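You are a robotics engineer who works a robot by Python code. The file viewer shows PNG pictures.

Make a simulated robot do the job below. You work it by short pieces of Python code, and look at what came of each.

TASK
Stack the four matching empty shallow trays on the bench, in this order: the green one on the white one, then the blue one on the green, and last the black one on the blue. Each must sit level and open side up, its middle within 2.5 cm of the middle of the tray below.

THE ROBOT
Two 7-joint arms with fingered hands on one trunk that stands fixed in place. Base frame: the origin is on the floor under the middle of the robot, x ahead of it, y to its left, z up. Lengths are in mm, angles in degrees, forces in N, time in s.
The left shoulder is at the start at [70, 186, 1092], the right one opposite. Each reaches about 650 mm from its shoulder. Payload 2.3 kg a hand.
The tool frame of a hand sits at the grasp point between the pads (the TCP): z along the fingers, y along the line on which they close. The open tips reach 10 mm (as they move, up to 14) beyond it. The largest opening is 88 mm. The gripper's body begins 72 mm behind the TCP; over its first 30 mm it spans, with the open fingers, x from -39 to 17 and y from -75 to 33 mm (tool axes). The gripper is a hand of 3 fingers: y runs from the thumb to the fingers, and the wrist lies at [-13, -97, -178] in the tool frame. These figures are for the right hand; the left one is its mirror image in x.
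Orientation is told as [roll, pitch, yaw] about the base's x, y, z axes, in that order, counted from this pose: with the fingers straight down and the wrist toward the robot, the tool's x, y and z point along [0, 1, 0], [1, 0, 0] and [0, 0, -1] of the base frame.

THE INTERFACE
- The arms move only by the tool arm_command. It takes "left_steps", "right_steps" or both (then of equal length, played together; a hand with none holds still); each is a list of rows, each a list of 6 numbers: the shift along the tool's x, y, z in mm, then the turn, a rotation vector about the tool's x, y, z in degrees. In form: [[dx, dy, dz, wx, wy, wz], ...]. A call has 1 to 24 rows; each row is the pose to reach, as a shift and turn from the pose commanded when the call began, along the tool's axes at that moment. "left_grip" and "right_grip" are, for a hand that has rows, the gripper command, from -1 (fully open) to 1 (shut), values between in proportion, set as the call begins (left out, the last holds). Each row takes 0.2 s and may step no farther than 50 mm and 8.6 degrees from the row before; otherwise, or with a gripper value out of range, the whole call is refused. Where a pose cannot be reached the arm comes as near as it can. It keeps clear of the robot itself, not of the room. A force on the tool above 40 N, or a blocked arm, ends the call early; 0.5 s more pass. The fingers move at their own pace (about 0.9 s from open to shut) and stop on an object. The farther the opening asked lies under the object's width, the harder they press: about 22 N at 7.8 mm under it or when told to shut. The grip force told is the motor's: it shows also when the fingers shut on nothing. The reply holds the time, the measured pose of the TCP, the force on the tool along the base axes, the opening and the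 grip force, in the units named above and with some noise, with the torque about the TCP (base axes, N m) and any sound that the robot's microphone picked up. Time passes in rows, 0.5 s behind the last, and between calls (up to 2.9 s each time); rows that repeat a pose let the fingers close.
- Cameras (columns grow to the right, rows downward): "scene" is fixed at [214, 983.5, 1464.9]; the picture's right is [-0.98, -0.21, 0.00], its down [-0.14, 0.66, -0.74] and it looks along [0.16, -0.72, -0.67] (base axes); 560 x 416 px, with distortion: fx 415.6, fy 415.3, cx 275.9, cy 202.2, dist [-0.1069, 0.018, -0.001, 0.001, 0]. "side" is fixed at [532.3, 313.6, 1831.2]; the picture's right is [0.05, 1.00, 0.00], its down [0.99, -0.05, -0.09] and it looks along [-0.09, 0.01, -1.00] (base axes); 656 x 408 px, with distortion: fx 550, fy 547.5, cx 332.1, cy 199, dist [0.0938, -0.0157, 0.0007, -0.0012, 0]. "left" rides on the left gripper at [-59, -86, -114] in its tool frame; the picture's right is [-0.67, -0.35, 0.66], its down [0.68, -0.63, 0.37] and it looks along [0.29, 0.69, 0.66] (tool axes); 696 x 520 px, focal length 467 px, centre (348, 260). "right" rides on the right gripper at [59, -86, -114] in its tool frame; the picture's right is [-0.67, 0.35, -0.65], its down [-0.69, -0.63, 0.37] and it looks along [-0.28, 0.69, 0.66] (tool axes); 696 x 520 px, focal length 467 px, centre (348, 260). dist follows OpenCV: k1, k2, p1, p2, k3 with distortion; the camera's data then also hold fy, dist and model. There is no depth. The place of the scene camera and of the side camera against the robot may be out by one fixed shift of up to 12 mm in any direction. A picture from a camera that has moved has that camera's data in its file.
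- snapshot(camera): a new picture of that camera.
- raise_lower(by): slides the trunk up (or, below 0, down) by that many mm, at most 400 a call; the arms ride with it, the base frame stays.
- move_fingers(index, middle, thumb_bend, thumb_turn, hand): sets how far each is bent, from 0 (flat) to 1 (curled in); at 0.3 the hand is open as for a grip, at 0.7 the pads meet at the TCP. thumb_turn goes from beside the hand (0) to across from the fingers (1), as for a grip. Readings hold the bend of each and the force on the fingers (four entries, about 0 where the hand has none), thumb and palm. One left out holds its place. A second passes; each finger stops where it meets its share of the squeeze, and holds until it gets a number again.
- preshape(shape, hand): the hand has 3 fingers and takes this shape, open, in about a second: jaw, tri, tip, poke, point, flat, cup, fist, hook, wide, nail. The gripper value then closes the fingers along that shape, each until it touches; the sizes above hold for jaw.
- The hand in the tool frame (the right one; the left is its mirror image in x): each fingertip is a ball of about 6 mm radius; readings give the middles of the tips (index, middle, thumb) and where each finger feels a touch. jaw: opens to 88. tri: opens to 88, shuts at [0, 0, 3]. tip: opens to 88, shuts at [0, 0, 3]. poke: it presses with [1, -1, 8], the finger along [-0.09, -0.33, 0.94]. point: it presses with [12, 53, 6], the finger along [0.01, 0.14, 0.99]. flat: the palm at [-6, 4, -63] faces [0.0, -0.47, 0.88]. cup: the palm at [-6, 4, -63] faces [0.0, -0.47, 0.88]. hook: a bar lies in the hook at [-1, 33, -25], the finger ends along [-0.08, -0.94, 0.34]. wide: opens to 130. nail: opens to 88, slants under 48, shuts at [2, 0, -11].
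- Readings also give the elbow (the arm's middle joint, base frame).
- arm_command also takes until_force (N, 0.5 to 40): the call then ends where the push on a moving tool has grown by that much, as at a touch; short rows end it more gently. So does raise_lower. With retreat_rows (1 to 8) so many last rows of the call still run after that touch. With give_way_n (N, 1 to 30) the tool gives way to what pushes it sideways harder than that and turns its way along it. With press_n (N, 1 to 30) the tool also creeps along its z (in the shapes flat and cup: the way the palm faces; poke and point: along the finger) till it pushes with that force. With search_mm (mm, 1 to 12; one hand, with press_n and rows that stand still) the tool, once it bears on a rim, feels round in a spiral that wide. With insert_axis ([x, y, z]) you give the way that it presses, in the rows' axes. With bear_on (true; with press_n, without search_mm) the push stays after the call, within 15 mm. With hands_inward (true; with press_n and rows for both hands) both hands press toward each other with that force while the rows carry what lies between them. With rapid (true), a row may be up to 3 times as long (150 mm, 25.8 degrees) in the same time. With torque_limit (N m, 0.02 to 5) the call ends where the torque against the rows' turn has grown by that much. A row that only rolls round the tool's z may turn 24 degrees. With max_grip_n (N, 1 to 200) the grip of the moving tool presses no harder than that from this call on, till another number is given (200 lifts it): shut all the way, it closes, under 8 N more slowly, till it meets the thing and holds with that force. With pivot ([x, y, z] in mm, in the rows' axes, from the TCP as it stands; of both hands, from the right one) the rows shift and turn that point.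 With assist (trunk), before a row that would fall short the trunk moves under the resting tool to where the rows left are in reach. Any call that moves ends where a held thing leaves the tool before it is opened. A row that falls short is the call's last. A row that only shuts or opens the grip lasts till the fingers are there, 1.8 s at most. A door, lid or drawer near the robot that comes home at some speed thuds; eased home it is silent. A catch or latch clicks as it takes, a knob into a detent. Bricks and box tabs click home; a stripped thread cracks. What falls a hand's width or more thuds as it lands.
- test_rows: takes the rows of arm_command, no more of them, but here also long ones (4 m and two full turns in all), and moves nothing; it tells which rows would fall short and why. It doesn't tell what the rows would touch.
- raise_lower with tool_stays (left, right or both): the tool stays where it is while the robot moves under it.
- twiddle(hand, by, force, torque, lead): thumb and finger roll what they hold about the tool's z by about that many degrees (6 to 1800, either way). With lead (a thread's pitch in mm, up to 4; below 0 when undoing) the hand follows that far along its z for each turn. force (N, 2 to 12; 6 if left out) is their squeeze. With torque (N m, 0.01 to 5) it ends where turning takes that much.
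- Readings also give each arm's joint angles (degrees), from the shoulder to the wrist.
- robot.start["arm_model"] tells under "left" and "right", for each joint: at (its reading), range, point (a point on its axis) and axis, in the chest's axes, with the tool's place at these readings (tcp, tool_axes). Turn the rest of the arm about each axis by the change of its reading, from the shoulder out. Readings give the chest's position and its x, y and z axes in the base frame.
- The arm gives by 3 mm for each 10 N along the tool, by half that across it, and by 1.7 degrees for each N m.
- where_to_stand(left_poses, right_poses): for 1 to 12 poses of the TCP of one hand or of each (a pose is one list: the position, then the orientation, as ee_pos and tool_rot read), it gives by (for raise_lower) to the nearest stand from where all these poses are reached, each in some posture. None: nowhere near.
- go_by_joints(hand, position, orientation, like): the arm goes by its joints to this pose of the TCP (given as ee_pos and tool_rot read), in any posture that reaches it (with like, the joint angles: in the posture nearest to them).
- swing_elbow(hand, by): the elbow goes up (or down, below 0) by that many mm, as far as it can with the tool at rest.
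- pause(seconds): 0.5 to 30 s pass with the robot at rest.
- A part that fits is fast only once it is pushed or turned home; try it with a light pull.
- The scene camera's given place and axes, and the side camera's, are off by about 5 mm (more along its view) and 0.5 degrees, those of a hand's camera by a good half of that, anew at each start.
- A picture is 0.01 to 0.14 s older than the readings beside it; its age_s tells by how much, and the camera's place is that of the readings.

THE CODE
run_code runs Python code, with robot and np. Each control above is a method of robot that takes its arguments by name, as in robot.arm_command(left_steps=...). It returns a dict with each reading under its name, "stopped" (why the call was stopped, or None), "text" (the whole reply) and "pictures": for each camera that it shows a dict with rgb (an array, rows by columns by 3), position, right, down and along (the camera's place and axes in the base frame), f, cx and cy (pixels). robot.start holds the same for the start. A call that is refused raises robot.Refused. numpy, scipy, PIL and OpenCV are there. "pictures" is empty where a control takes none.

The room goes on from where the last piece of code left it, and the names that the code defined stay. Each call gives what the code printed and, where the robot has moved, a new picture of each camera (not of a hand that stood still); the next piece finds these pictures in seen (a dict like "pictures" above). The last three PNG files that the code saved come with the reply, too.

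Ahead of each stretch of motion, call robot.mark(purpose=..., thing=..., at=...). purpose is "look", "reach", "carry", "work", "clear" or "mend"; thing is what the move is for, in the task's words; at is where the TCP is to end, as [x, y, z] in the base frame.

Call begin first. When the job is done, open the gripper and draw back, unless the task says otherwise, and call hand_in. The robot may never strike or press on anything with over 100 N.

Request:
begin()

```text
The code runs in /workdir/runs/start0.
time: 0.0
left_ee_pos: [298.8, 342.7, 1002.1]
left_tool_rot: [-0.2, 0.0, -0.1]
left_wrist_force: [0.4, -0.4, -0.4]
left_torque: [0.01, 0.0, -0.01]
left_finger_gap: 87.6
left_gripper_force: 0.0
left_shape: jaw
left_bend: [0.3, 0.3, 0.3, 0.97]
left_finger forces: [0.0, 0.0, 0.0, 0.1, 0.0, 0.1]
left_fingertips: [[-4.8, 49.2, 1.6], [8.5, 49.8, 2.6], [-0.9, -50.7, 1.0]]
left_joint angles: [160.9, -4.5, -62.6, 129.8, -105.3, 51.8, 68.4]
left_elbow: [157.7, 187.6, 1306.8]
right_ee_pos: [368.7, 12.3, 1055.0]
right_tool_rot: [-0.1, 0.0, 0.1]
right_wrist_force: [0.4, 0.3, 0.2]
right_torque: [0.02, -0.04, 0.01]
right_finger_gap: 87.4
right_gripper_force: 0.2
right_shape: jaw
right_bend: [0.3, 0.3, 0.3, 0.97]
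right_finger forces: [0.0, 0.1, 0.0, 0.0, 0.0, 0.0]
right_fingertips: [[4.7, 49.2, 1.7], [-9.1, 49.4, 2.8], [0.7, -50.1, 1.4]]
right_joint angles: [145.8, 8.8, 68.7, 104.7, 104.3, 68.4, -90.3]
right_elbow: [206.2, -200.3, 1276.8]
trunk travel left (down, up): [-650.0, 190.0]
chest position: [2.6, 1.8, 1093.2]
chest axes: [[1.0, 0.0002, -0.0035], [-0.0002, 1.0, -0.0017], [0.0035, 0.0017, 1.0]]
at 0 s; pictures: scene, right, left, side
```

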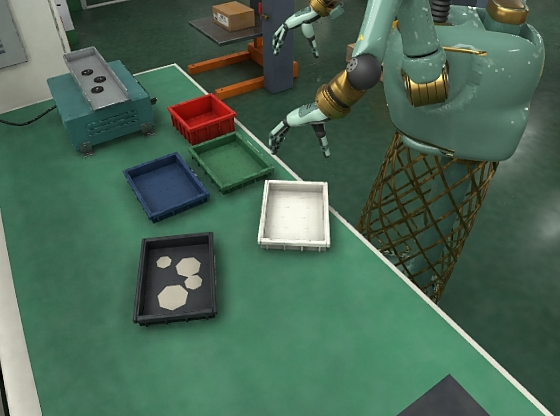

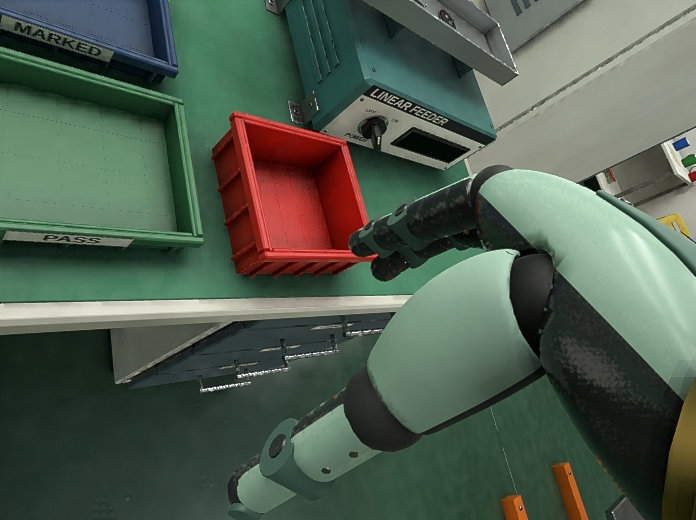

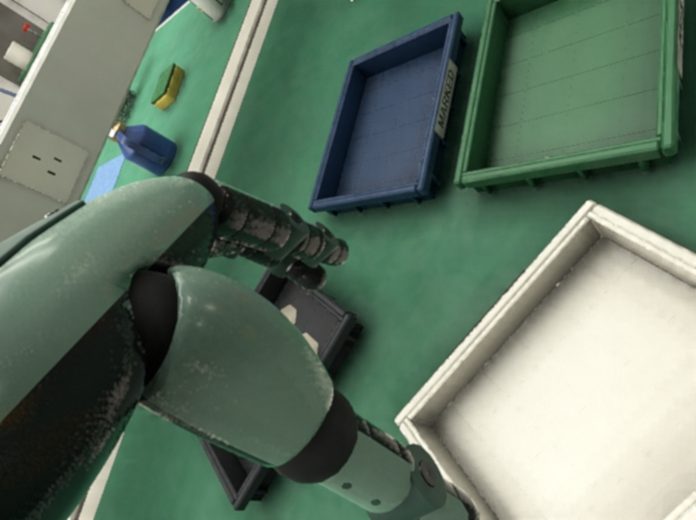

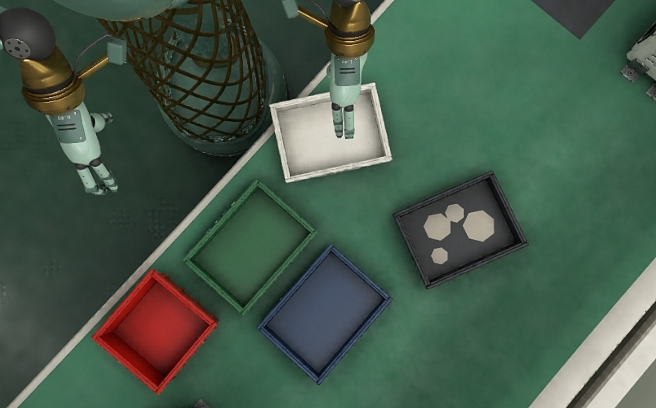

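```python
from PIL import Image
import cv2
print(robot.start.keys())
for k,p in robot.start['pictures'].items():
    print(k,{a:(b if a!='rgb' else b.shape) for a,b in p.items()})
def save(im,name,box=None,s=3):
    I=Image.fromarray(im)
    if box: I=I.crop(box)
    I=I.resize((int(I.width*s),int(I.height*s)),Image.LANCZOS); I.save(name)
P=robot.start['pictures']
save(P['side']['rgb'],'side.png',(160,60,560,408),3)
save(P['scene']['rgb'],'scene.png',(100,80,360,340),4)
print(robot.start['arm_model'])
```

```text
dict_keys(['stopped', 'text', 'time', 'left_ee_pos', 'left_tool_rot', 'left_wrist_force', 'left_torque', 'left_finger_gap', 'left_gripper_force', 'left_shape', 'left_bend', 'left_finger forces', 'left_fingertips', 'left_joint angles', 'left_elbow', 'right_ee_pos', 'right_tool_rot', 'right_wrist_force', 'right_torque', 'right_finger_gap', 'right_gripper_force', 'right_shape', 'right_bend', 'right_finger forces', 'right_fingertips', 'right_joint angles', 'right_elbow', 'trunk travel left (down, up)', 'chest position', 'chest axes', 'pictures', 'arm_model'])
scene {'position': array([ 214. ,  983.5, 1464.9]), 'right': array([-0.9775, -0.2108,  0.    ]), 'down': array([-0.1417,  0.6573, -0.7402]), 'along': array([ 0.156 , -0.7236, -0.6724]), 'f': 415.6, 'cx': 275.9, 'cy': 202.2, 'fy': 415.3, 'dist': array([-0.1069,  0.018 , -0.001 ,  0.001 ,  0.    ]), 'model': 'radial', 'age_s': 0.049, 'rgb': (416, 560, 3)}
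right {'position': array([ 282.7,   72.1, 1168.7]), 'right': array([ 0.3483, -0.6695,  0.656 ]), 'down': array([-0.6302, -0.6854, -0.3649]), 'along': array([ 0.694 , -0.2862, -0.6606]), 'f': 467.2, 'cx': 348.0, 'cy': 260.0, 'age_s': 0.018, 'rgb': (520, 696, 3)}
left {'position': array([ 214.2,  284.6, 1116.5]), 'right': array([-0.3499, -0.6706, -0.6541]), 'down': array([-0.6284,  0.6859, -0.367 ]), 'along': array([ 0.6947,  0.2826, -0.6614]), 'f': 467.2, 'cx': 348.0, 'cy': 260.0, 'age_s': 0.018, 'rgb': (520, 696, 3)}
side {'position': array([ 532.3,  313.6, 1831.2]), 'right': array([0.0542, 0.9985, 0.    ]), 'down': array([ 0.9942, -0.054 , -0.0934]), 'along': array([-0.0932,  0.0051, -0.9956]), 'f': 550.0, 'cx': 332.1, 'cy': 199.0, 'fy': 547.5, 'dist': array([ 0.0938, -0.0157,  0.0007, -0.0012,  0.    ]), 'model': 'radial', 'age_s': 0.087, 'rgb': (408, 656, 3)}
{'left': {'at': [160.92, -4.49, -62.61, 129.76, -105.25, 51.84, 68.41], 'range': [[-66.0, 170.0], [-23.0, 147.0], [-147.0, 147.0], [2.0, 144.0], [-164.0, 164.0], [-115.0, 115.0], [-172.0, 172.0]], 'point': [[66.2, 130.4, 0.2], [66.2, 184.1, 0.3], [88.3, 178.7, 65.0], [150.5, 186.2, 214.2], [172.8, 247.3, 184.7], [193.7, 352.4, 89.0], [227.1, 352.4, 45.3]], 'axis': [[0.0, -1.0, -0.0017], [-0.9462, -0.0005, 0.3236], [-0.3226, 0.0799, -0.9432], [-0.8285, 0.4581, 0.3221], [-0.1456, -0.7317, 0.6659], [-0.7397, -0.3665, -0.5644], [-0.6066, -0.0001, 0.795]], 'slides': [False, False, False, False, False, False, False], 'tcp': [291.7, 339.8, -88.2], 'tool_axes': [[0.0012, 1.0, 0.0011], [1.0, -0.0012, 0.006], [0.006, 0.0011, -1.0]]}, 'right': {'at': [145.82, 8.84, 68.74, 104.73, 104.32, 68.37, -90.31], 'range': [[-66.0, 170.0], [-23.0, 147.0], [-147.0, 147.0], [2.0, 144.0], [-164.0, 164.0], [-115.0, 115.0], [-172.0, 172.0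]], 'point': [[66.2, -134.0, -0.3], [66.2, -187.7, -0.4], [104.1, -198.4, 55.9], [201.3, -202.0, 185.2], [231.2, -137.2, 183.5], [264.0, -3.6, 142.1], [297.3, -3.5, 98.4]], 'axis': [[0.0, -1.0, -0.0017], [0.8292, 0.0009, -0.5589], [0.5523, -0.1551, 0.8191], [-0.7417, 0.3573, 0.5677], [0.2278, 0.9302, -0.2878], [-0.7948, 0.0069, -0.6069], [0.6069, 0.0017, -0.7948]], 'slides': [False, False, False, False, False, False, False], 'tcp': [362.0, 9.4, -35.0], 'tool_axes': [[0.0001, 1.0, 0.0022], [1.0, -0.0001, 0.0064], [0.0064, 0.0022, -1.0]]}}
at 0 s; pictures: side.png, scene.png
```

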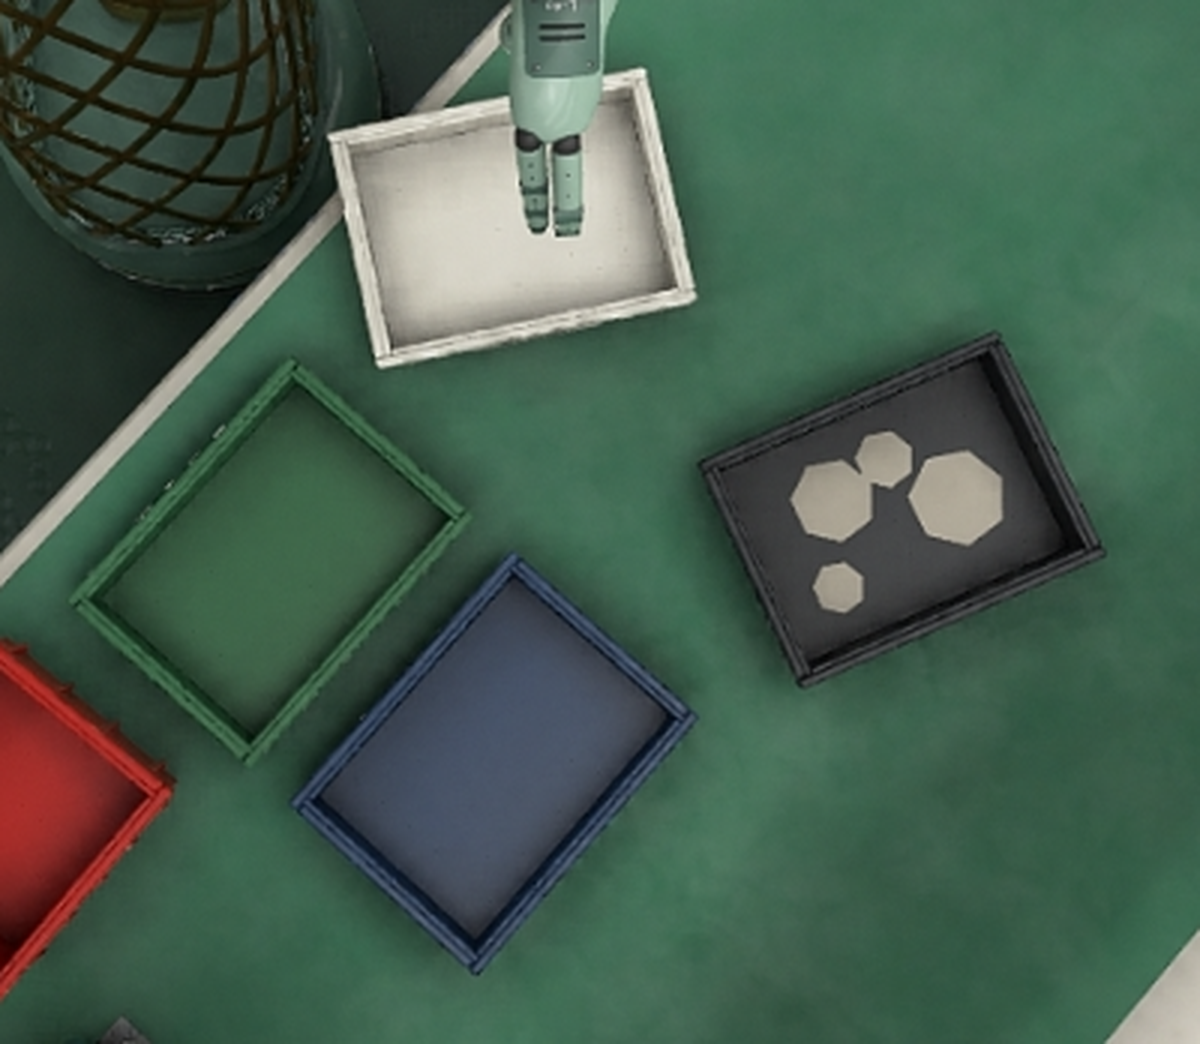

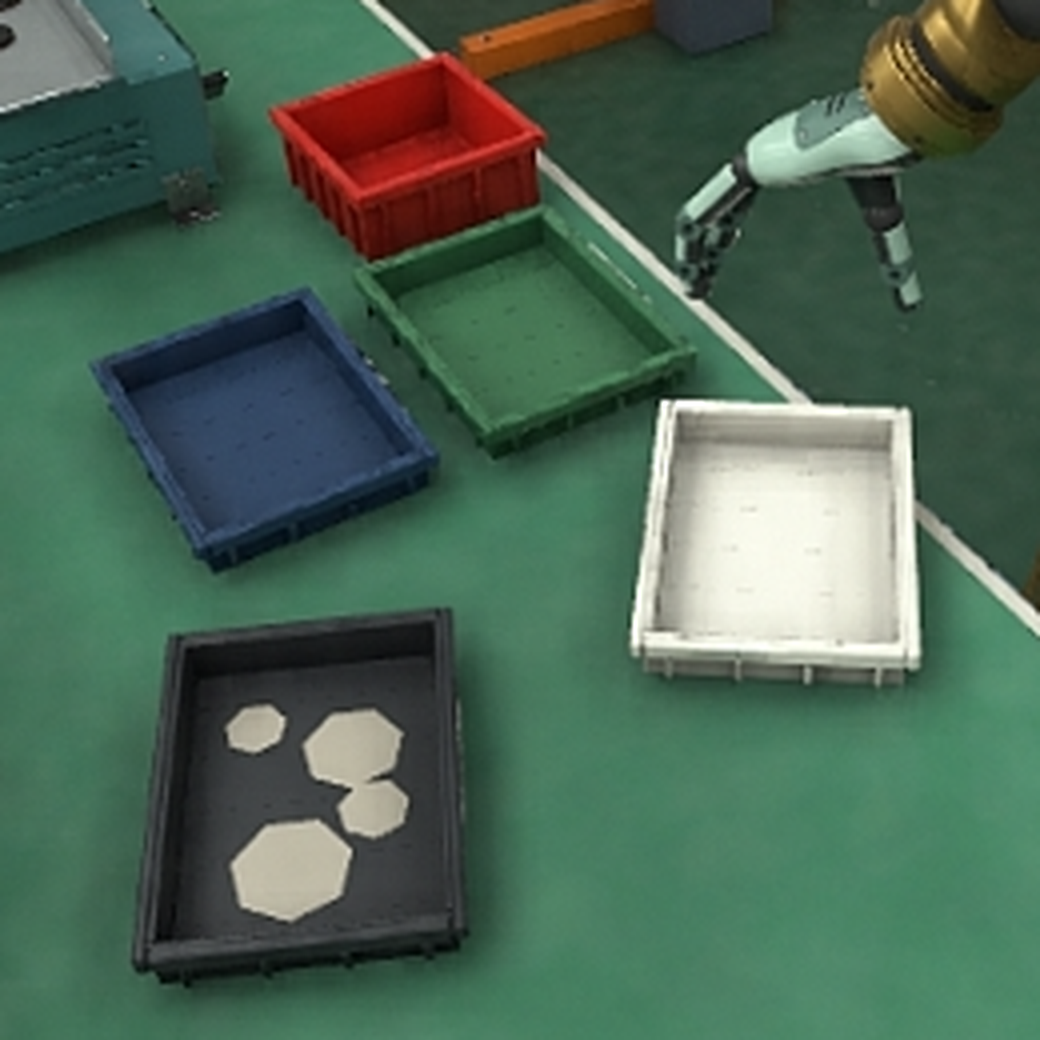

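```python
def cam_axes(p): return np.array([p['right'],p['down'],p['along']],float)
def ray(p,u,v):
    K=np.array([[p['f'],0,p['cx']],[0,p.get('fy',p['f']),p['cy']],[0,0,1.]])
    d=p.get('dist',np.zeros(5))
    x=cv2.undistortPoints(np.array([[[u,v]]],float),K,np.array(d,float))[0,0]
    r=cam_axes(p).T@np.array([x[0],x[1],1.]); return np.array(p['position'],float), r/np.linalg.norm(r)
def proj(p,X):
    X=np.atleast_2d(X).astype(float)
    c=(X-p['position'])@cam_axes(p).T
    x=c[:,0]/c[:,2]; y=c[:,1]/c[:,2]
    k1,k2,p1,p2,k3=p.get('dist',np.zeros(5))
    r2=x*x+y*y; f=1+k1*r2+k2*r2*r2+k3*r2**3
    xd=x*f+2*p1*x*y+p2*(r2+2*x*x); yd=y*f+p1*(r2+2*y*y)+2*p2*x*y
    return np.stack([p['f']*xd+p['cx'],p.get('fy',p['f'])*yd+p['cy']],1)
def tri(rays):
    A=np.zeros((3,3));b=np.zeros(3)
    for o,d in rays:
        M=np.eye(3)-np.outer(d,d);A+=M;b+=M@o
    X=np.linalg.solve(A,b)
    return X,[np.linalg.norm(np.cross(X-o,d)) for o,d in rays]
def onz(p,u,v,z):
    o,d=ray(p,u,v); return o+d*(z-o[2])/d[2]
sd=lambda x,y:(160+x/3-.5+1/6,60+y/3-.5+1/6)
sc=lambda x,y:(100+x/4-.5+1/8,80+y/4-.5+1/8)
C={'white':[((328,136),(912,405)),((644,68),(921,660)),((697,296),(632,650)),((378,366),(660,399))],
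'green':[((293,359),(697,350)),((470,516),(484,440)),((247,764),(354,268)),((71,601),(546,203))],
'blue':[((514,553),(439,456)),((697,717),(202,553)),((476,974),(89,364)),((291,804),(308,288))],
'black':[((698,464),(453,607)),((998,333),(468,930)),((1105,552),(134,965)),((802,686),(168,634))]}
for k,v in C.items():
    Xs=[]
    for a,b in v:
        X,e=tri([ray(P['side'],*sd(*a)),ray(P['scene'],*sc(*b))]);Xs.append(X);print(k,X.round(1),np.round(e,1))
    Xs=np.array(Xs);print(' c',Xs.mean(0).round(1),[np.linalg.norm(Xs[i]-Xs[(i+1)%4]).round(1) for i in range(4)])
save(P['left']['rgb'],'l.png',None,2)
save(P['right']['rgb'],'r.png',None,2)
```

```text
white [257.  211.9 839.1] [2.4 2.4]
white [226.  408.4 835.5] [0.1 0.1]
white [370.5 432.3 835.5] [0.4 0.4]
white [402.9 236.1 838.7] [0.2 0.2]
 c [314.1 322.2 837.2] [np.float64(199.0), np.float64(146.4), np.float64(198.9), np.float64(147.8)]
green [393.7 184.2 837.4] [2.3 2.3]
green [496.9 286.9 832.1] [0. 0.]
green [633.5 148.2 840.7] [2.3 2.3]
green [531.4  48.1 841.5] [3.1 3.1]
 c [513.9 166.9 837.9] [np.float64(145.7), np.float64(194.9), np.float64(143.0), np.float64(193.6)]
blue [518.6 311.3 835.9] [2.4 2.4]
blue [621.2 414.2 834.6] [2.8 2.8]
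blue [761.1 276.3 838.2] [1.9 1.9]
blue [657.7 172.3 837.8] [3.1 3.1]
 c [639.6 293.5 836.6] [np.float64(145.4), np.float64(196.4), np.float64(146.7), np.float64(196.7)]
black [471.3 425.2 836.9] [2. 2.]
black [402.  610.9 837. ] [1.3 1.3]
black [537.6 662.  838.8] [0.8 0.8]
black [607.7 477.8 839.9] [0.7 0.7]
 c [504.6 544.  838.1] [np.float64(198.2), np.float64(144.8), np.float64(197.0), np.float64(146.2)]
at 0 s; pictures: l.png, r.png
```

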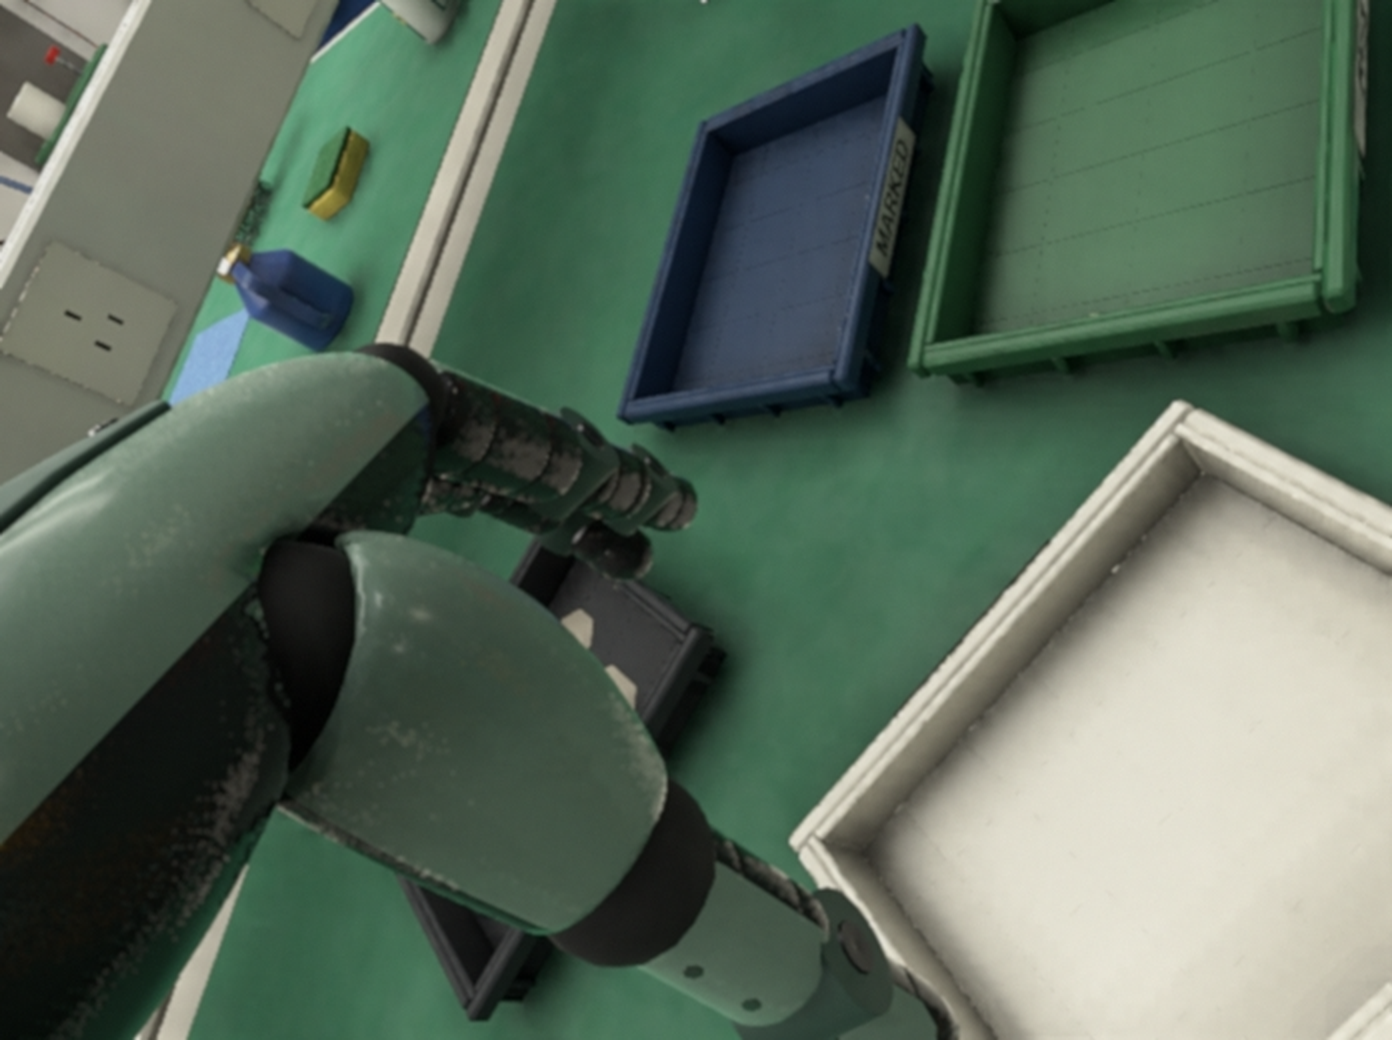

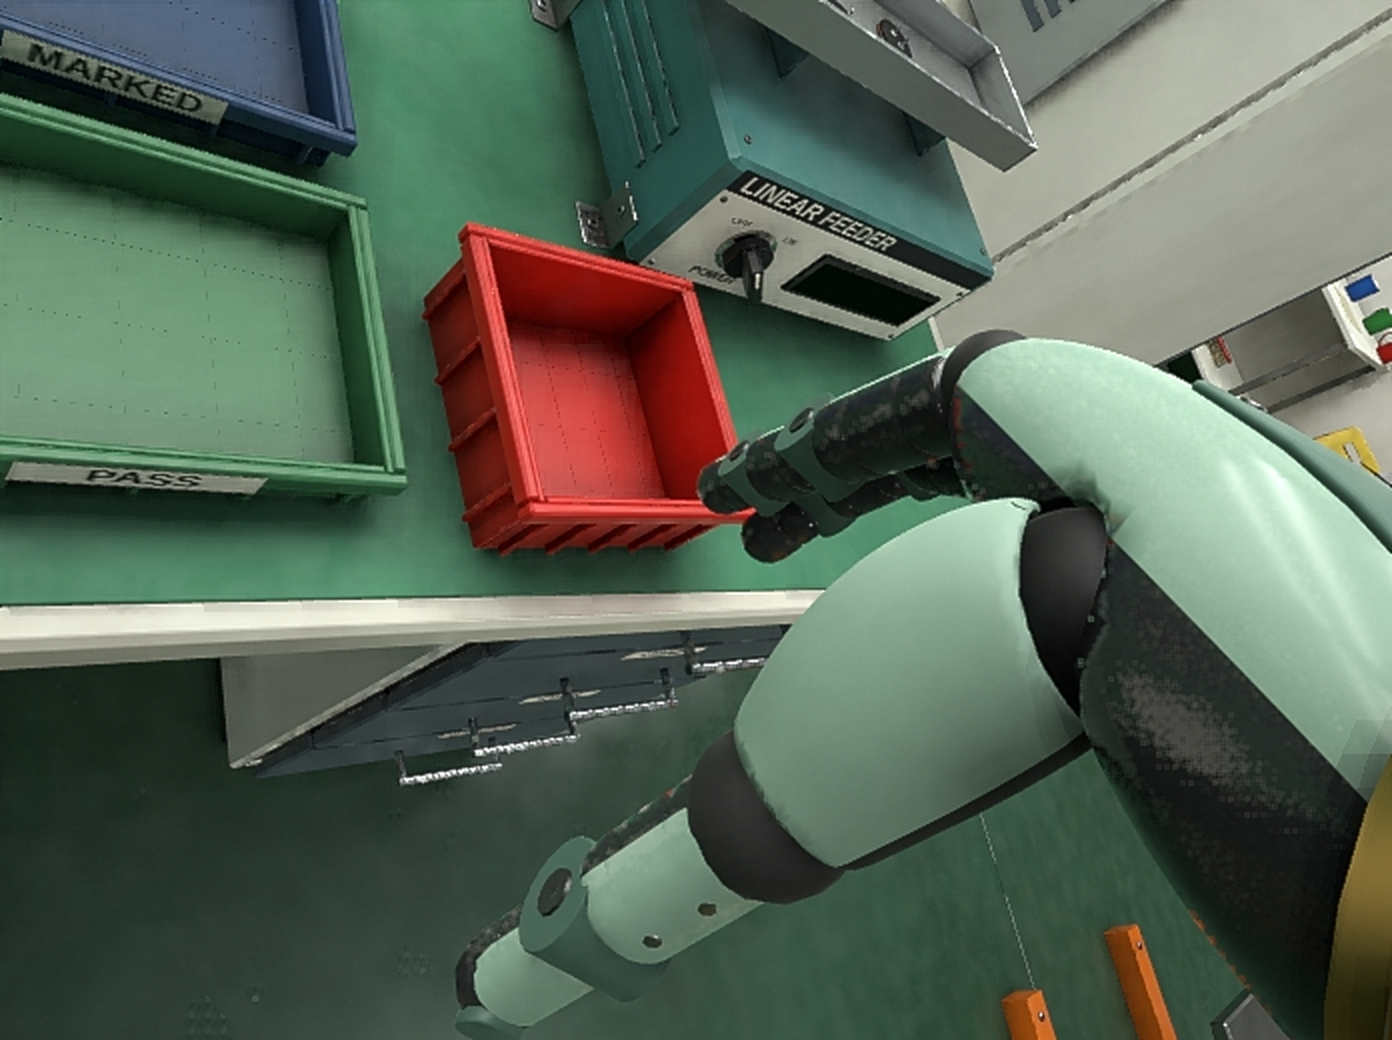

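```python
def snap(cam,n=4):
    ims=[]
    for i in range(n):
        r=robot.snapshot(camera=cam); p=r['pictures'][cam]; ims.append(p['rgb'].astype(float))
    p=dict(p); p['rgb']=np.mean(ims,0).round().astype(np.uint8); return p
S0={c:snap(c) for c in ['side','scene','left','right']}
def bright(im,g=0.6): return (255*(im/255.)**g).astype(np.uint8)
save(bright(S0['left']['rgb']),'a.png',(440,110,696,290),5)
save(bright(S0['right']['rgb']),'b.png',(0,20,240,280),5)
save(bright(S0['left']['rgb']),'c.png',(280,0,500,230),5)
for c in S0: print(c,S0[c]['position'],S0[c]['along'])
```

```text
side [ 532.3  313.6 1831.2] [-0.0932  0.0051 -0.9956]
scene [ 214.   983.5 1464.9] [ 0.156  -0.7236 -0.6724]
left [ 214.2  284.6 1116.5] [ 0.6947  0.2826 -0.6614]
right [ 282.7   72.1 1168.7] [ 0.694  -0.2862 -0.6606]
at 0 s; pictures: a.png, b.png, c.png
```

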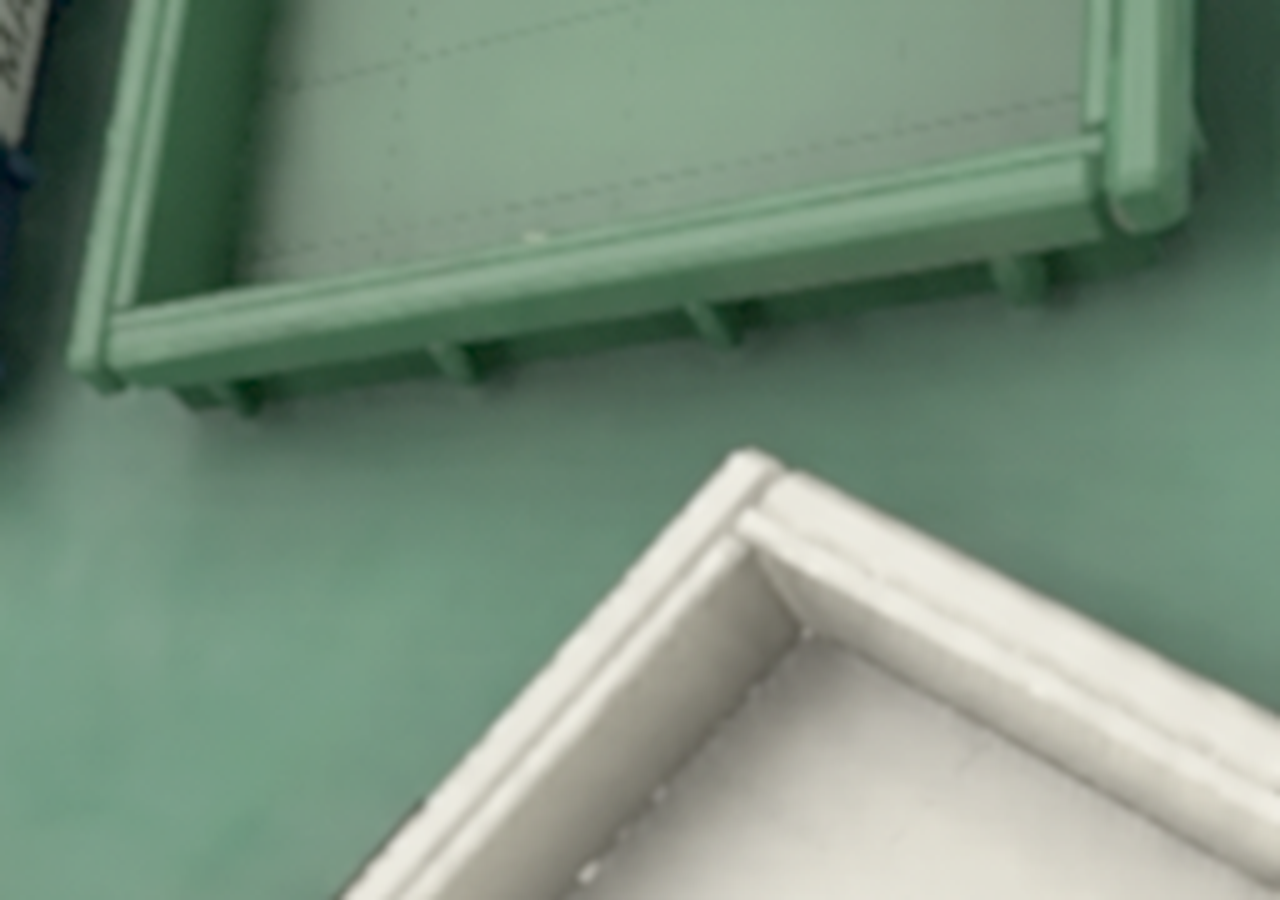

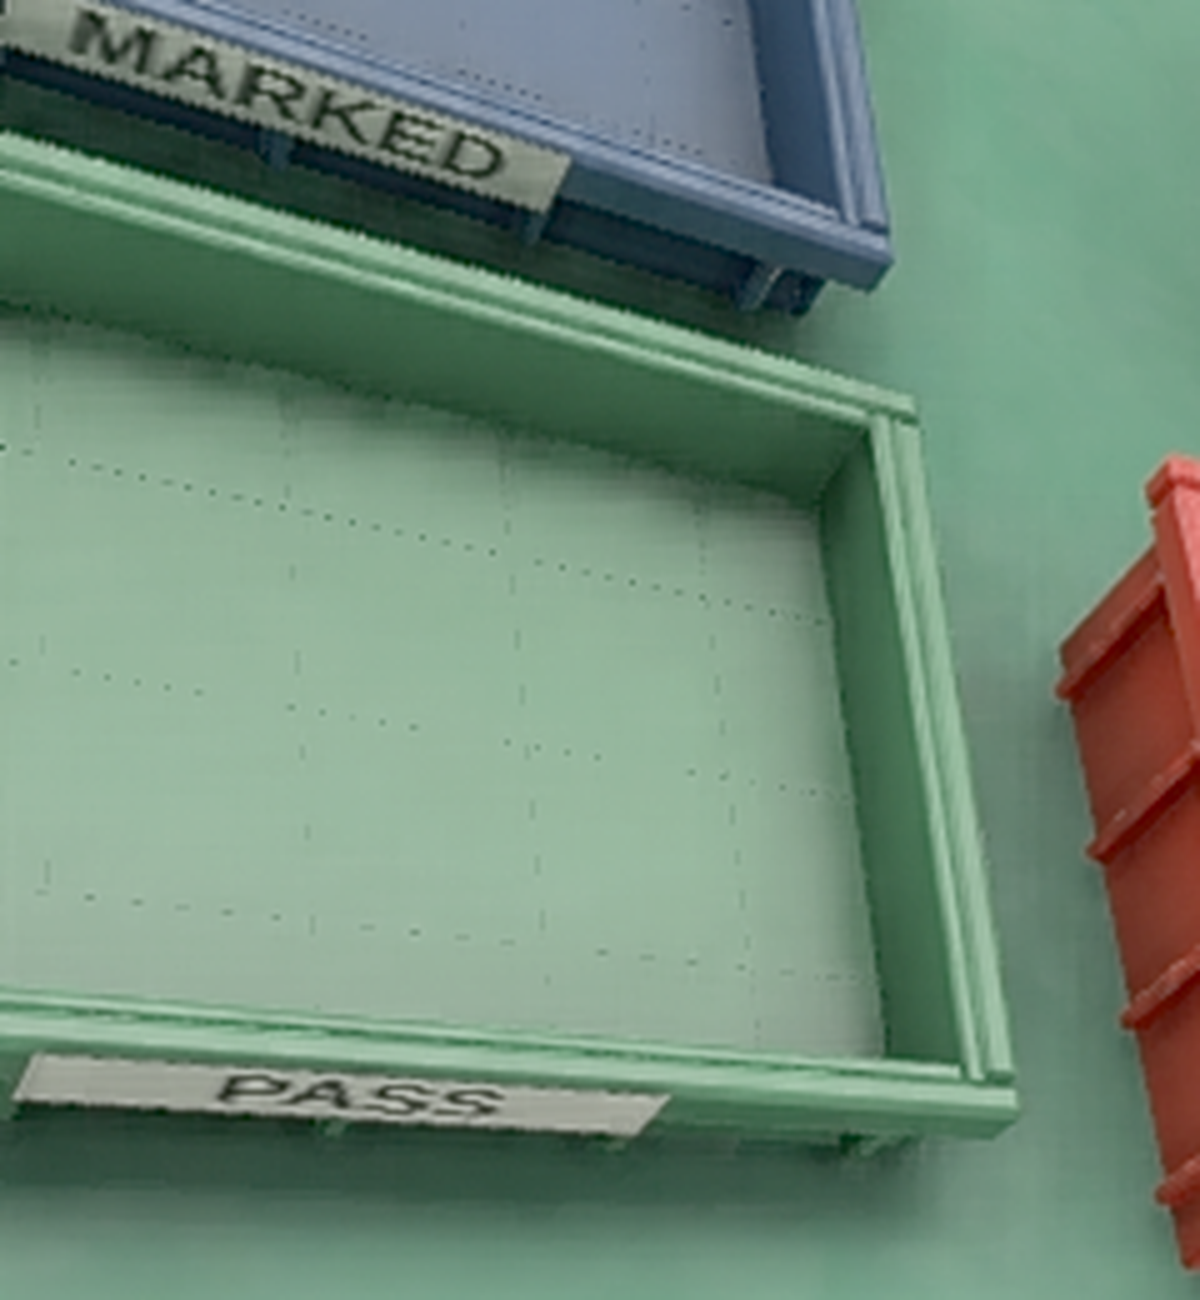

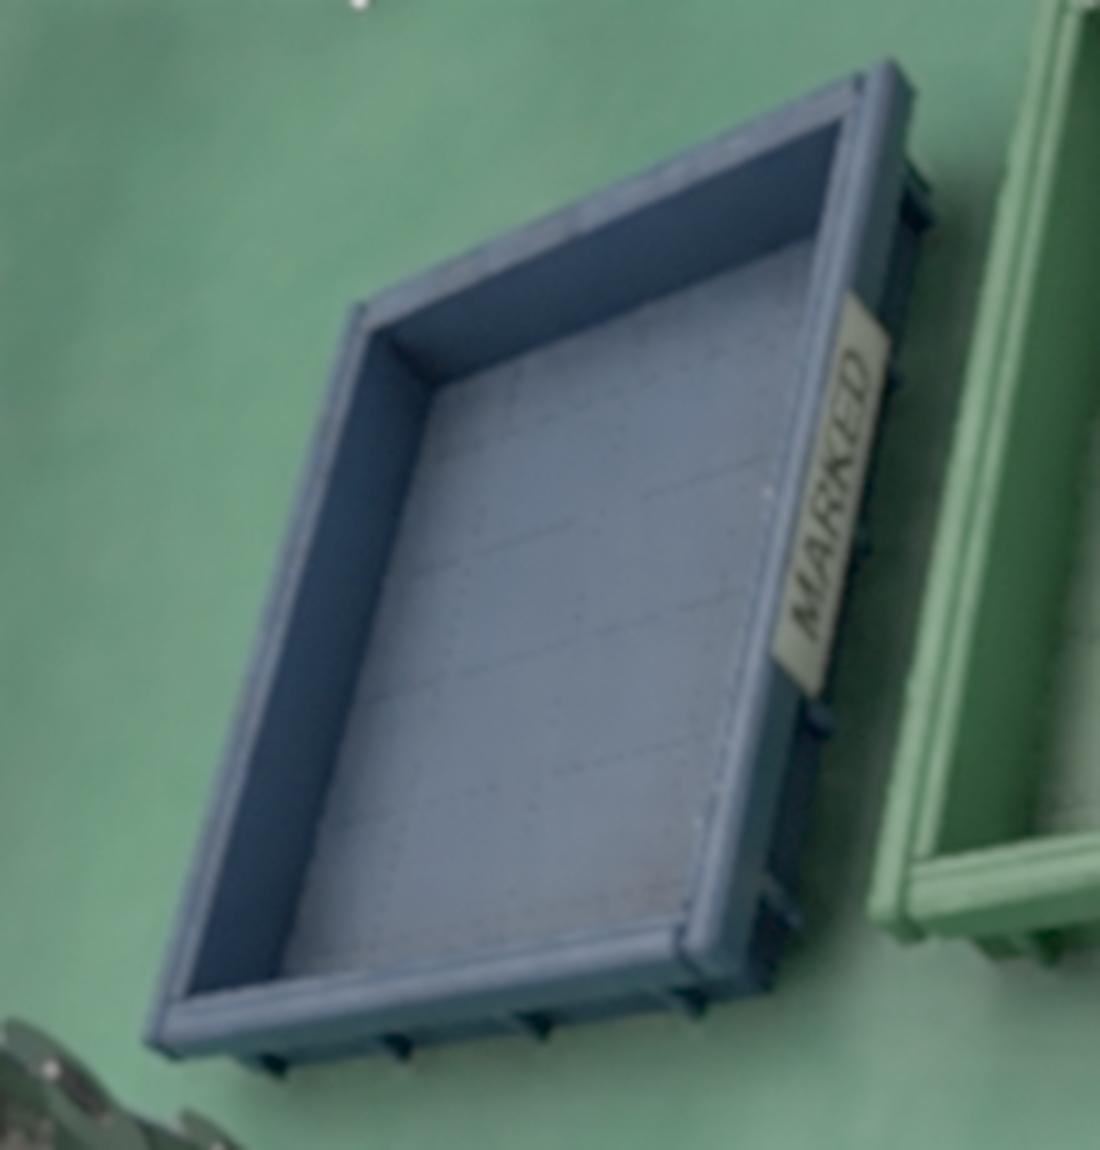

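```python
from scipy.spatial.transform import Rotation as Rot
from PIL import ImageDraw
R0=np.array([[0,1,0],[1,0,0],[0,0,-1.]]).T
def Rm(rpy): return Rot.from_euler('xyz',rpy,degrees=True).as_matrix()@R0
def rpy_of(R): return Rot.from_matrix(R@R0.T).as_euler('xyz',degrees=True)
def tips(r,h): return np.array(r[h+'_ee_pos'])+np.array(r[h+'_fingertips'])@Rm(r[h+'_tool_rot']).T
def overlay(p,box,s,name,pts=(),lines=(),g=0.7,circ=()):
    I=Image.fromarray(bright(p['rgb'],g)).crop(box); I=I.resize((int(I.width*s),int(I.height*s)),Image.BICUBIC)
    D=ImageDraw.Draw(I)
    f=lambda uv:((uv[:,0]+.5-box[0])*s,(uv[:,1]+.5-box[1])*s)
    for X in pts:
        x,y=f(proj(p,X))
        for a,b in zip(x,y): D.ellipse([a-3,b-3,a+3,b+3],outline=(255,0,0))
    for X in circ:
        for Xi in np.atleast_2d(X):
            x,y=f(proj(p,Xi)); r=6*p['f']/((Xi-p['position'])@p['along'])*s
            D.ellipse([x[0]-r,y[0]-r,x[0]+r,y[0]+r],outline=(255,0,0))
    for L,col in lines:
        L=np.array(L); Q=np.concatenate([np.linspace(L[i],L[i+1],12) for i in range(len(L)-1)])
        x,y=f(proj(p,Q)); D.line(list(zip(x,y)),fill=col,width=1)
    if name: I.save(name)
    return I
T=[tips(robot.start,'left'),tips(robot.start,'right')]
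overlay(S0['side'],(60,70,400,220),4,'a.png',circ=T)
overlay(S0['scene'],(250,10,350,260),5,'b.png',circ=T)
overlay(S0['left'],(180,200,560,520),3.5,'c.png',circ=T)
```

```text
at 0 s; pictures: a.png, b.png, c.png
```

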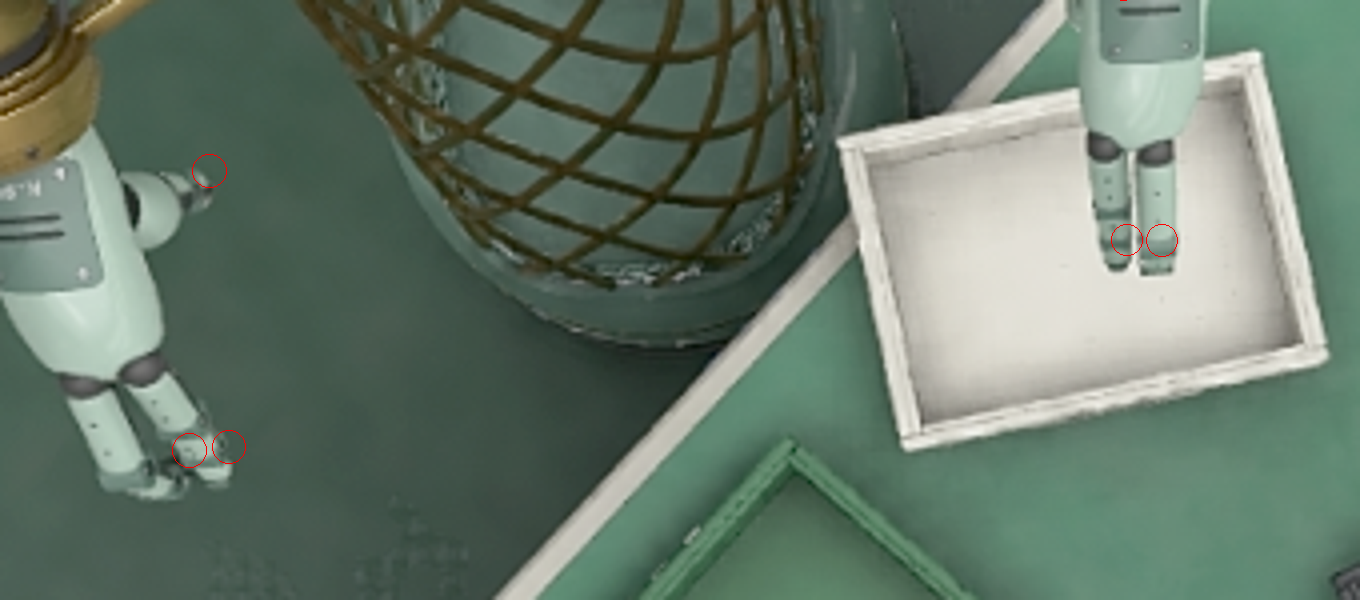

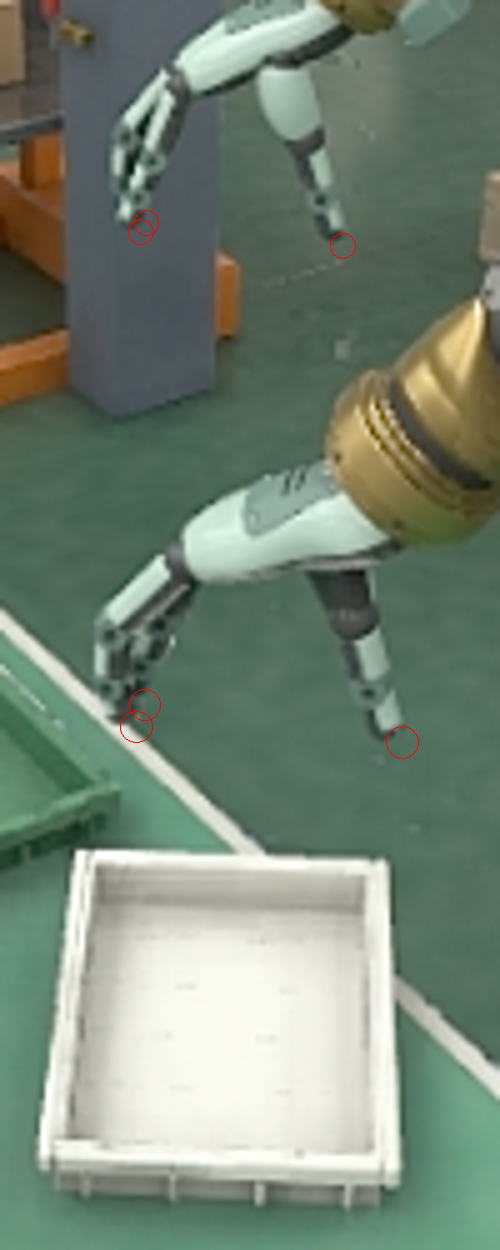

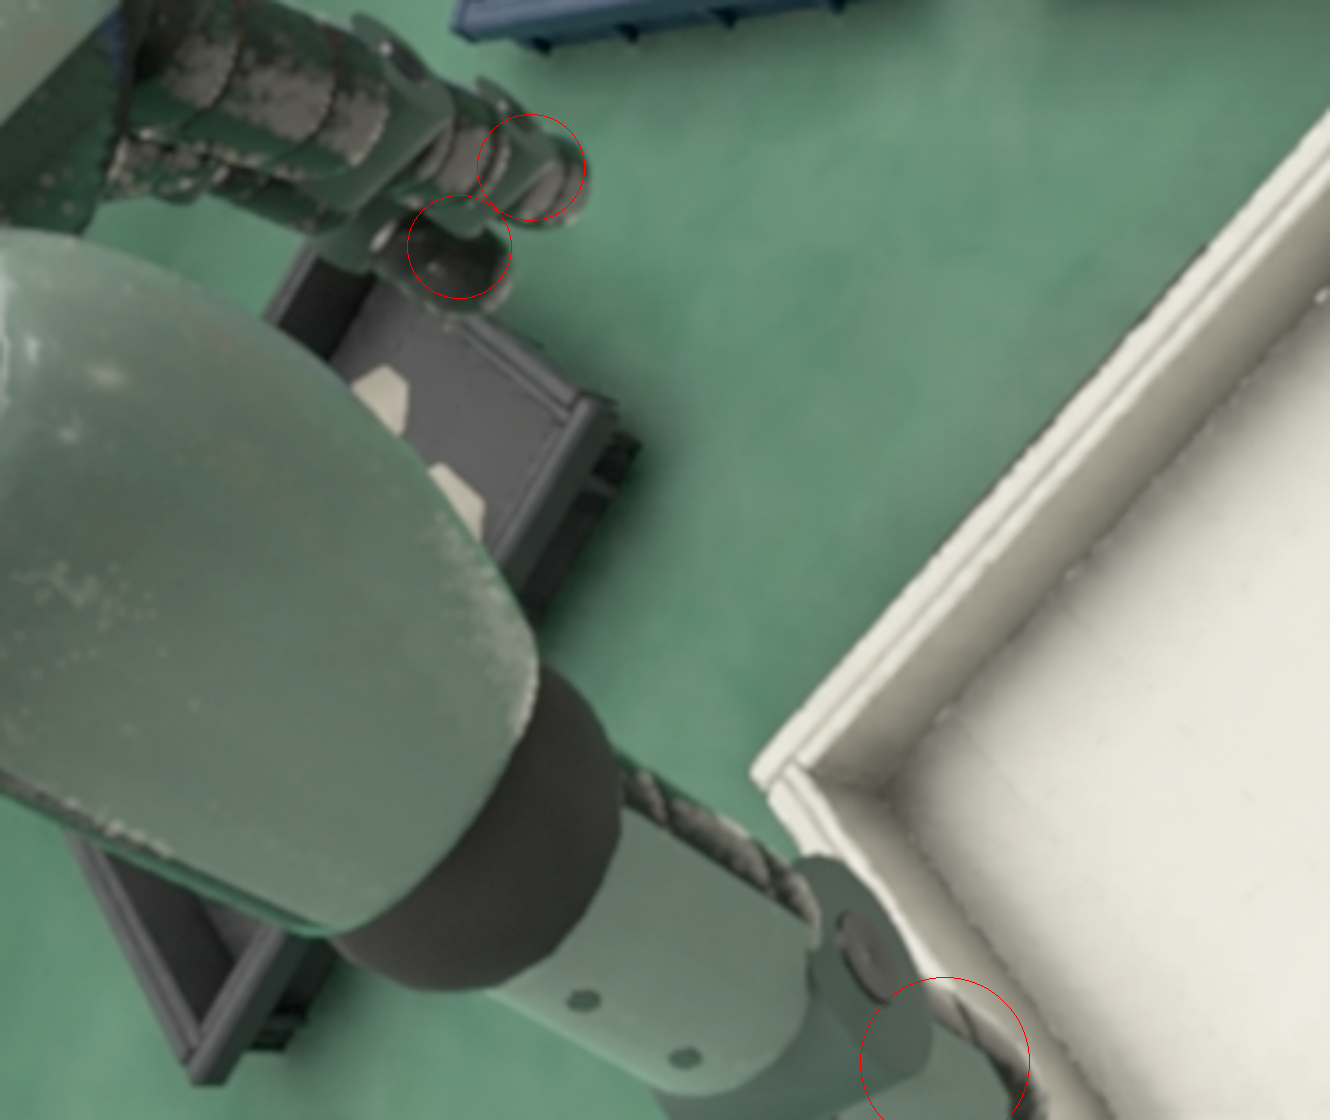

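```python
from scipy.optimize import least_squares
def px(box,s): return lambda x,y:(box[0]+x/s-.5,box[1]+y/s-.5)
names=['white','green','blue','black']
# tray frame: u along the long side (to the left), n = inward from the near long wall. yaw = heading of n
def tray_pt(pose,n,u,z):
    c,s=np.cos(np.radians(pose[2])),np.sin(np.radians(pose[2]))
    return np.array([pose[0]+c*n-s*u,pose[1]+s*n+c*u,z])
# corners as (sn,su): near-right(-1,-1), near-left(-1,1), far-left(1,1), far-right(1,-1)
CS=[(-1,-1),(-1,1),(1,1),(1,-1)]
order={'white':[0,1,2,3],'green':[1,2,3,0],'blue':[1,2,3,0],'black':[0,1,2,3]}
obs=[]
for k,v in C.items():
    for (a,b),ci in zip(v,order[k]):
        obs.append(('side',k,ci,'outer',px((160,60),3)(*a),0.6))
        obs.append(('scene',k,ci,'outer',px((100,80),4)(*b),0.8))
A=px((440,110),5);B=px((0,20),5);Cc=px((280,0),5);Dd=px((180,200),3.5)
obs+=[('left','white',3,'inner',A(746,540),.7),('left','white',3,'floor',A(805,630),.7),('left','white',3,'outer',A(745,443),1.2),
('left','green',2,'inner',A(135,305),.7),('left','green',1,'inner',A(1085,130),.7),('left','green',2,'outer',A(65,368),1.2),
('left','blue',0,'inner',Cc(842,120),.7),('left','blue',3,'inner',Cc(385,332),.7),('left','blue',2,'inner',Cc(187,997),.7),('left','blue',1,'inner',Cc(685,912),.7),('left','blue',3,'floor',Cc(437,385),.7),
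('left','blue',0,'outer',Cc(893,55),1.2),('left','blue',3,'outer',Cc(352,303),1.2),('left','blue',2,'outer',Cc(142,1040),1.2),
('right','green',3,'inner',B(868,425),.7),('right','green',3,'floor',B(820,503),.7),('right','green',0,'inner',B(962,1066),.7),('right','blue',0,'inner',B(840,210),.7),
('right','green',3,'outer',B(916,398),1.2),('right','green',0,'outer',B(1021,1108),1.2),('right','blue',0,'outer',B(895,255),1.2),
('left','white',2,'inner',Dd(808,768),.8),('left','white',2,'floor',Dd(888,797),1.),('left','white',2,'outer',Dd(746,772),1.2),
('left','black',0,'inner',Dd(556,425),1.),('left','black',1,'inner',Dd(203,1030),1.),('left','black',1,'outer',Dd(193,1086),1.5)]
E=px((60,70),4);F=px((250,10),5)
tobs=[('side',T[1][2],E(200,198),1.),('side',T[1][0],E(218,473),1.),('side',T[1][1],E(172,483),1.),
('scene',T[0][2],F(385,728),1.),('scene',T[0][1],F(122,708),1.2),('scene',T[1][2],F(332,230),1.),('scene',T[1][1],F(127,213),1.),
('left',T[0][0],Dd(540,180),3.),('left',T[0][1],Dd(462,262),3.)]
cams=['side','scene','left','right']
def adj(p,d):
    q=dict(p); Ax=cam_axes(p); U,_,Vt=np.linalg.svd(Ax); Ax=U@Vt
    q['position']=np.array(p['position'])+Ax.T@d[:3]
    Ax2=Rot.from_rotvec(np.radians(d[3:6])).as_matrix()@Ax
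    q['right'],q['down'],q['along']=Ax2; return q
def unpack(x):
    cd={c:x[6*i:6*i+6].copy() for i,c in enumerate(cams)}
    for c in ['side','scene']: cd[c][:3]+=cam_axes(S0[c])@x[24:27]
    poses={k:x[27+3*i:30+3*i] for i,k in enumerate(names)}
    return cd,poses,x[39:]
def corner(pose,ci,kind,dims,dz=0):
    a,b,w,zt,zf=dims; sn,su=CS[ci]
    if kind=='outer': return tray_pt(pose,sn*(b+w),su*(a+w),zt-1+dz)
    return tray_pt(pose,sn*b,su*a,(zt if kind=='inner' else zf)+dz)
def res(x):
    cd,poses,dims=unpack(x); Q={c:adj(S0[c],cd[c]) for c in cams}; r=[]
    for c,k,ci,kind,uv,s in obs: r+=list((proj(Q[c],corner(poses[k],ci,kind,dims))[0]-uv)/s)
    for c,X,uv,s in tobs: r+=list((proj(Q[c],X)[0]-uv)/s)
    for i,c in enumerate(cams):
        f=1 if i<2 else .55
        r+=list(x[6*i:6*i+6]/(f*np.array([3,3,5,.35,.35,.35])))
    r+=list(x[24:27]/6)
    return np.array(r)
x0=np.r_[np.zeros(27),314,322,9,514,167,45,640,293,45,505,544,20,89,64,9,837,805]
sol=least_squares(res,x0,loss='soft_l1'); cd,poses,dims=unpack(sol.x)
sdv=np.sqrt(np.diag(np.linalg.inv(sol.jac.T@sol.jac)))
np.set_printoptions(precision=2,suppress=True,linewidth=150)
print(cd,sol.x[24:27]);print(poses);print(dims);print(sdv[27:]);print(res(sol.x))
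```

```text
{'side': array([ 1.9 , -8.28,  5.06, -0.01, -0.01, -0.34]), 'scene': array([ 6.9 ,  2.85, -2.33,  0.26,  0.04, -0.03]), 'left': array([-0.6 , -1.28,  0.31,  0.  ,  0.04,  0.06]), 'right': array([ 1.15,  1.16,  0.49,  0.08, -0.08,  0.02])} [-7.31  1.82 -1.38]
{'white': array([306.39, 325.5 ,   9.01]), 'green': array([505.43, 169.11,  44.89]), 'blue': array([632.27, 295.48,  44.92]), 'black': array([497.69, 546.86,  20.42])}
[ 89.11  63.92   9.43 833.35 808.31]
[1.   1.05 0.24 1.4  0.99 0.22 1.95 1.12 0.26 1.71 1.76 0.29 0.47 0.4  0.3  1.66 2.04]
[ 0.86  0.33 -1.03  1.52 -0.52  0.6   0.3  -0.8  -0.32  1.45  0.68 -1.24  1.04  0.93  0.85  0.72 -0.39 -1.7   0.45  0.29  1.53  0.03  1.03 -1.79
  1.37  0.94 -0.64  1.21 -2.2  -0.36  0.07  0.73 -0.67 -0.71 -0.43 -0.65  0.35 -0.35 -1.49 -1.02 -0.11  0.09  0.28 -0.19 -0.57 -0.66 -0.45 -0.14
  0.6  -1.16 -0.39  0.42 -0.51 -1.07 -0.07 -0.13 -0.02  0.81 -0.24  0.33  0.07  0.43  0.72  0.85  0.55  0.62  0.55 -2.09 -0.7   1.92  0.3   0.34
 -4.05 -0.37  2.16  0.31  0.6  -2.01 -3.57 -1.99 -0.72  0.61 -2.85 -1.8   0.6   1.86  0.57  0.88  0.56  0.98  0.89  0.98  1.24  0.38 -0.52  0.04
  0.27 -0.48  0.09 -2.74 -0.44  0.51 -0.07  2.35 -0.41  0.87 -0.02  2.39 -3.45 -1.56  2.45  0.27  0.51 -0.91 -1.02 -0.34  0.98  0.53 -1.04 -0.05
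 -0.32  0.72  1.31 -0.95 -0.03 -0.34 -0.37  0.48 -0.44  0.28  1.34 -0.78 -0.24 -0.14  0.36 -0.38  0.16 -0.35  0.6  -0.03 -0.04 -0.98  0.05 -0.14
 -0.16  0.74  0.12 -0.09 -0.36 -0.77  0.11  0.01  0.22  0.33  0.7   0.7   0.18  0.43 -0.41  0.08 -1.22  0.3  -0.23]
at 0 s; pictures: none, as the robot has not moved
```

```python
Q={c:adj(S0[c],cd[c]) for c in cams}
def rect(pose,b,a,z): return [tray_pt(pose,sn*b,su*a,z) for sn,su in CS+CS[:1]]
def tray_lines(pose,zt,full=True):
    L=[(rect(pose,64,89,zt),(255,0,0)),(rect(pose,73.3,98.5,zt-1),(255,255,0))]
    if full: L+=[(rect(pose,64,89,zt-26),(255,0,255)),(rect(pose,73.3,98.5,zt-12),(0,255,255)),(rect(pose,67,92,zt-30),(255,128,0))]
    return L
LL=sum([tray_lines(poses[k],833.3) for k in names],[])
overlay(Q['left'],(300,0,696,290),3.5,'a.png',lines=LL)
overlay(Q['right'],(0,0,240,280),4.5,'b.png',lines=LL)
overlay(Q['scene'],(100,110,350,340),5,'c.png',lines=LL)
```

```text
at 0 s; pictures: a.png, b.png, c.png
```

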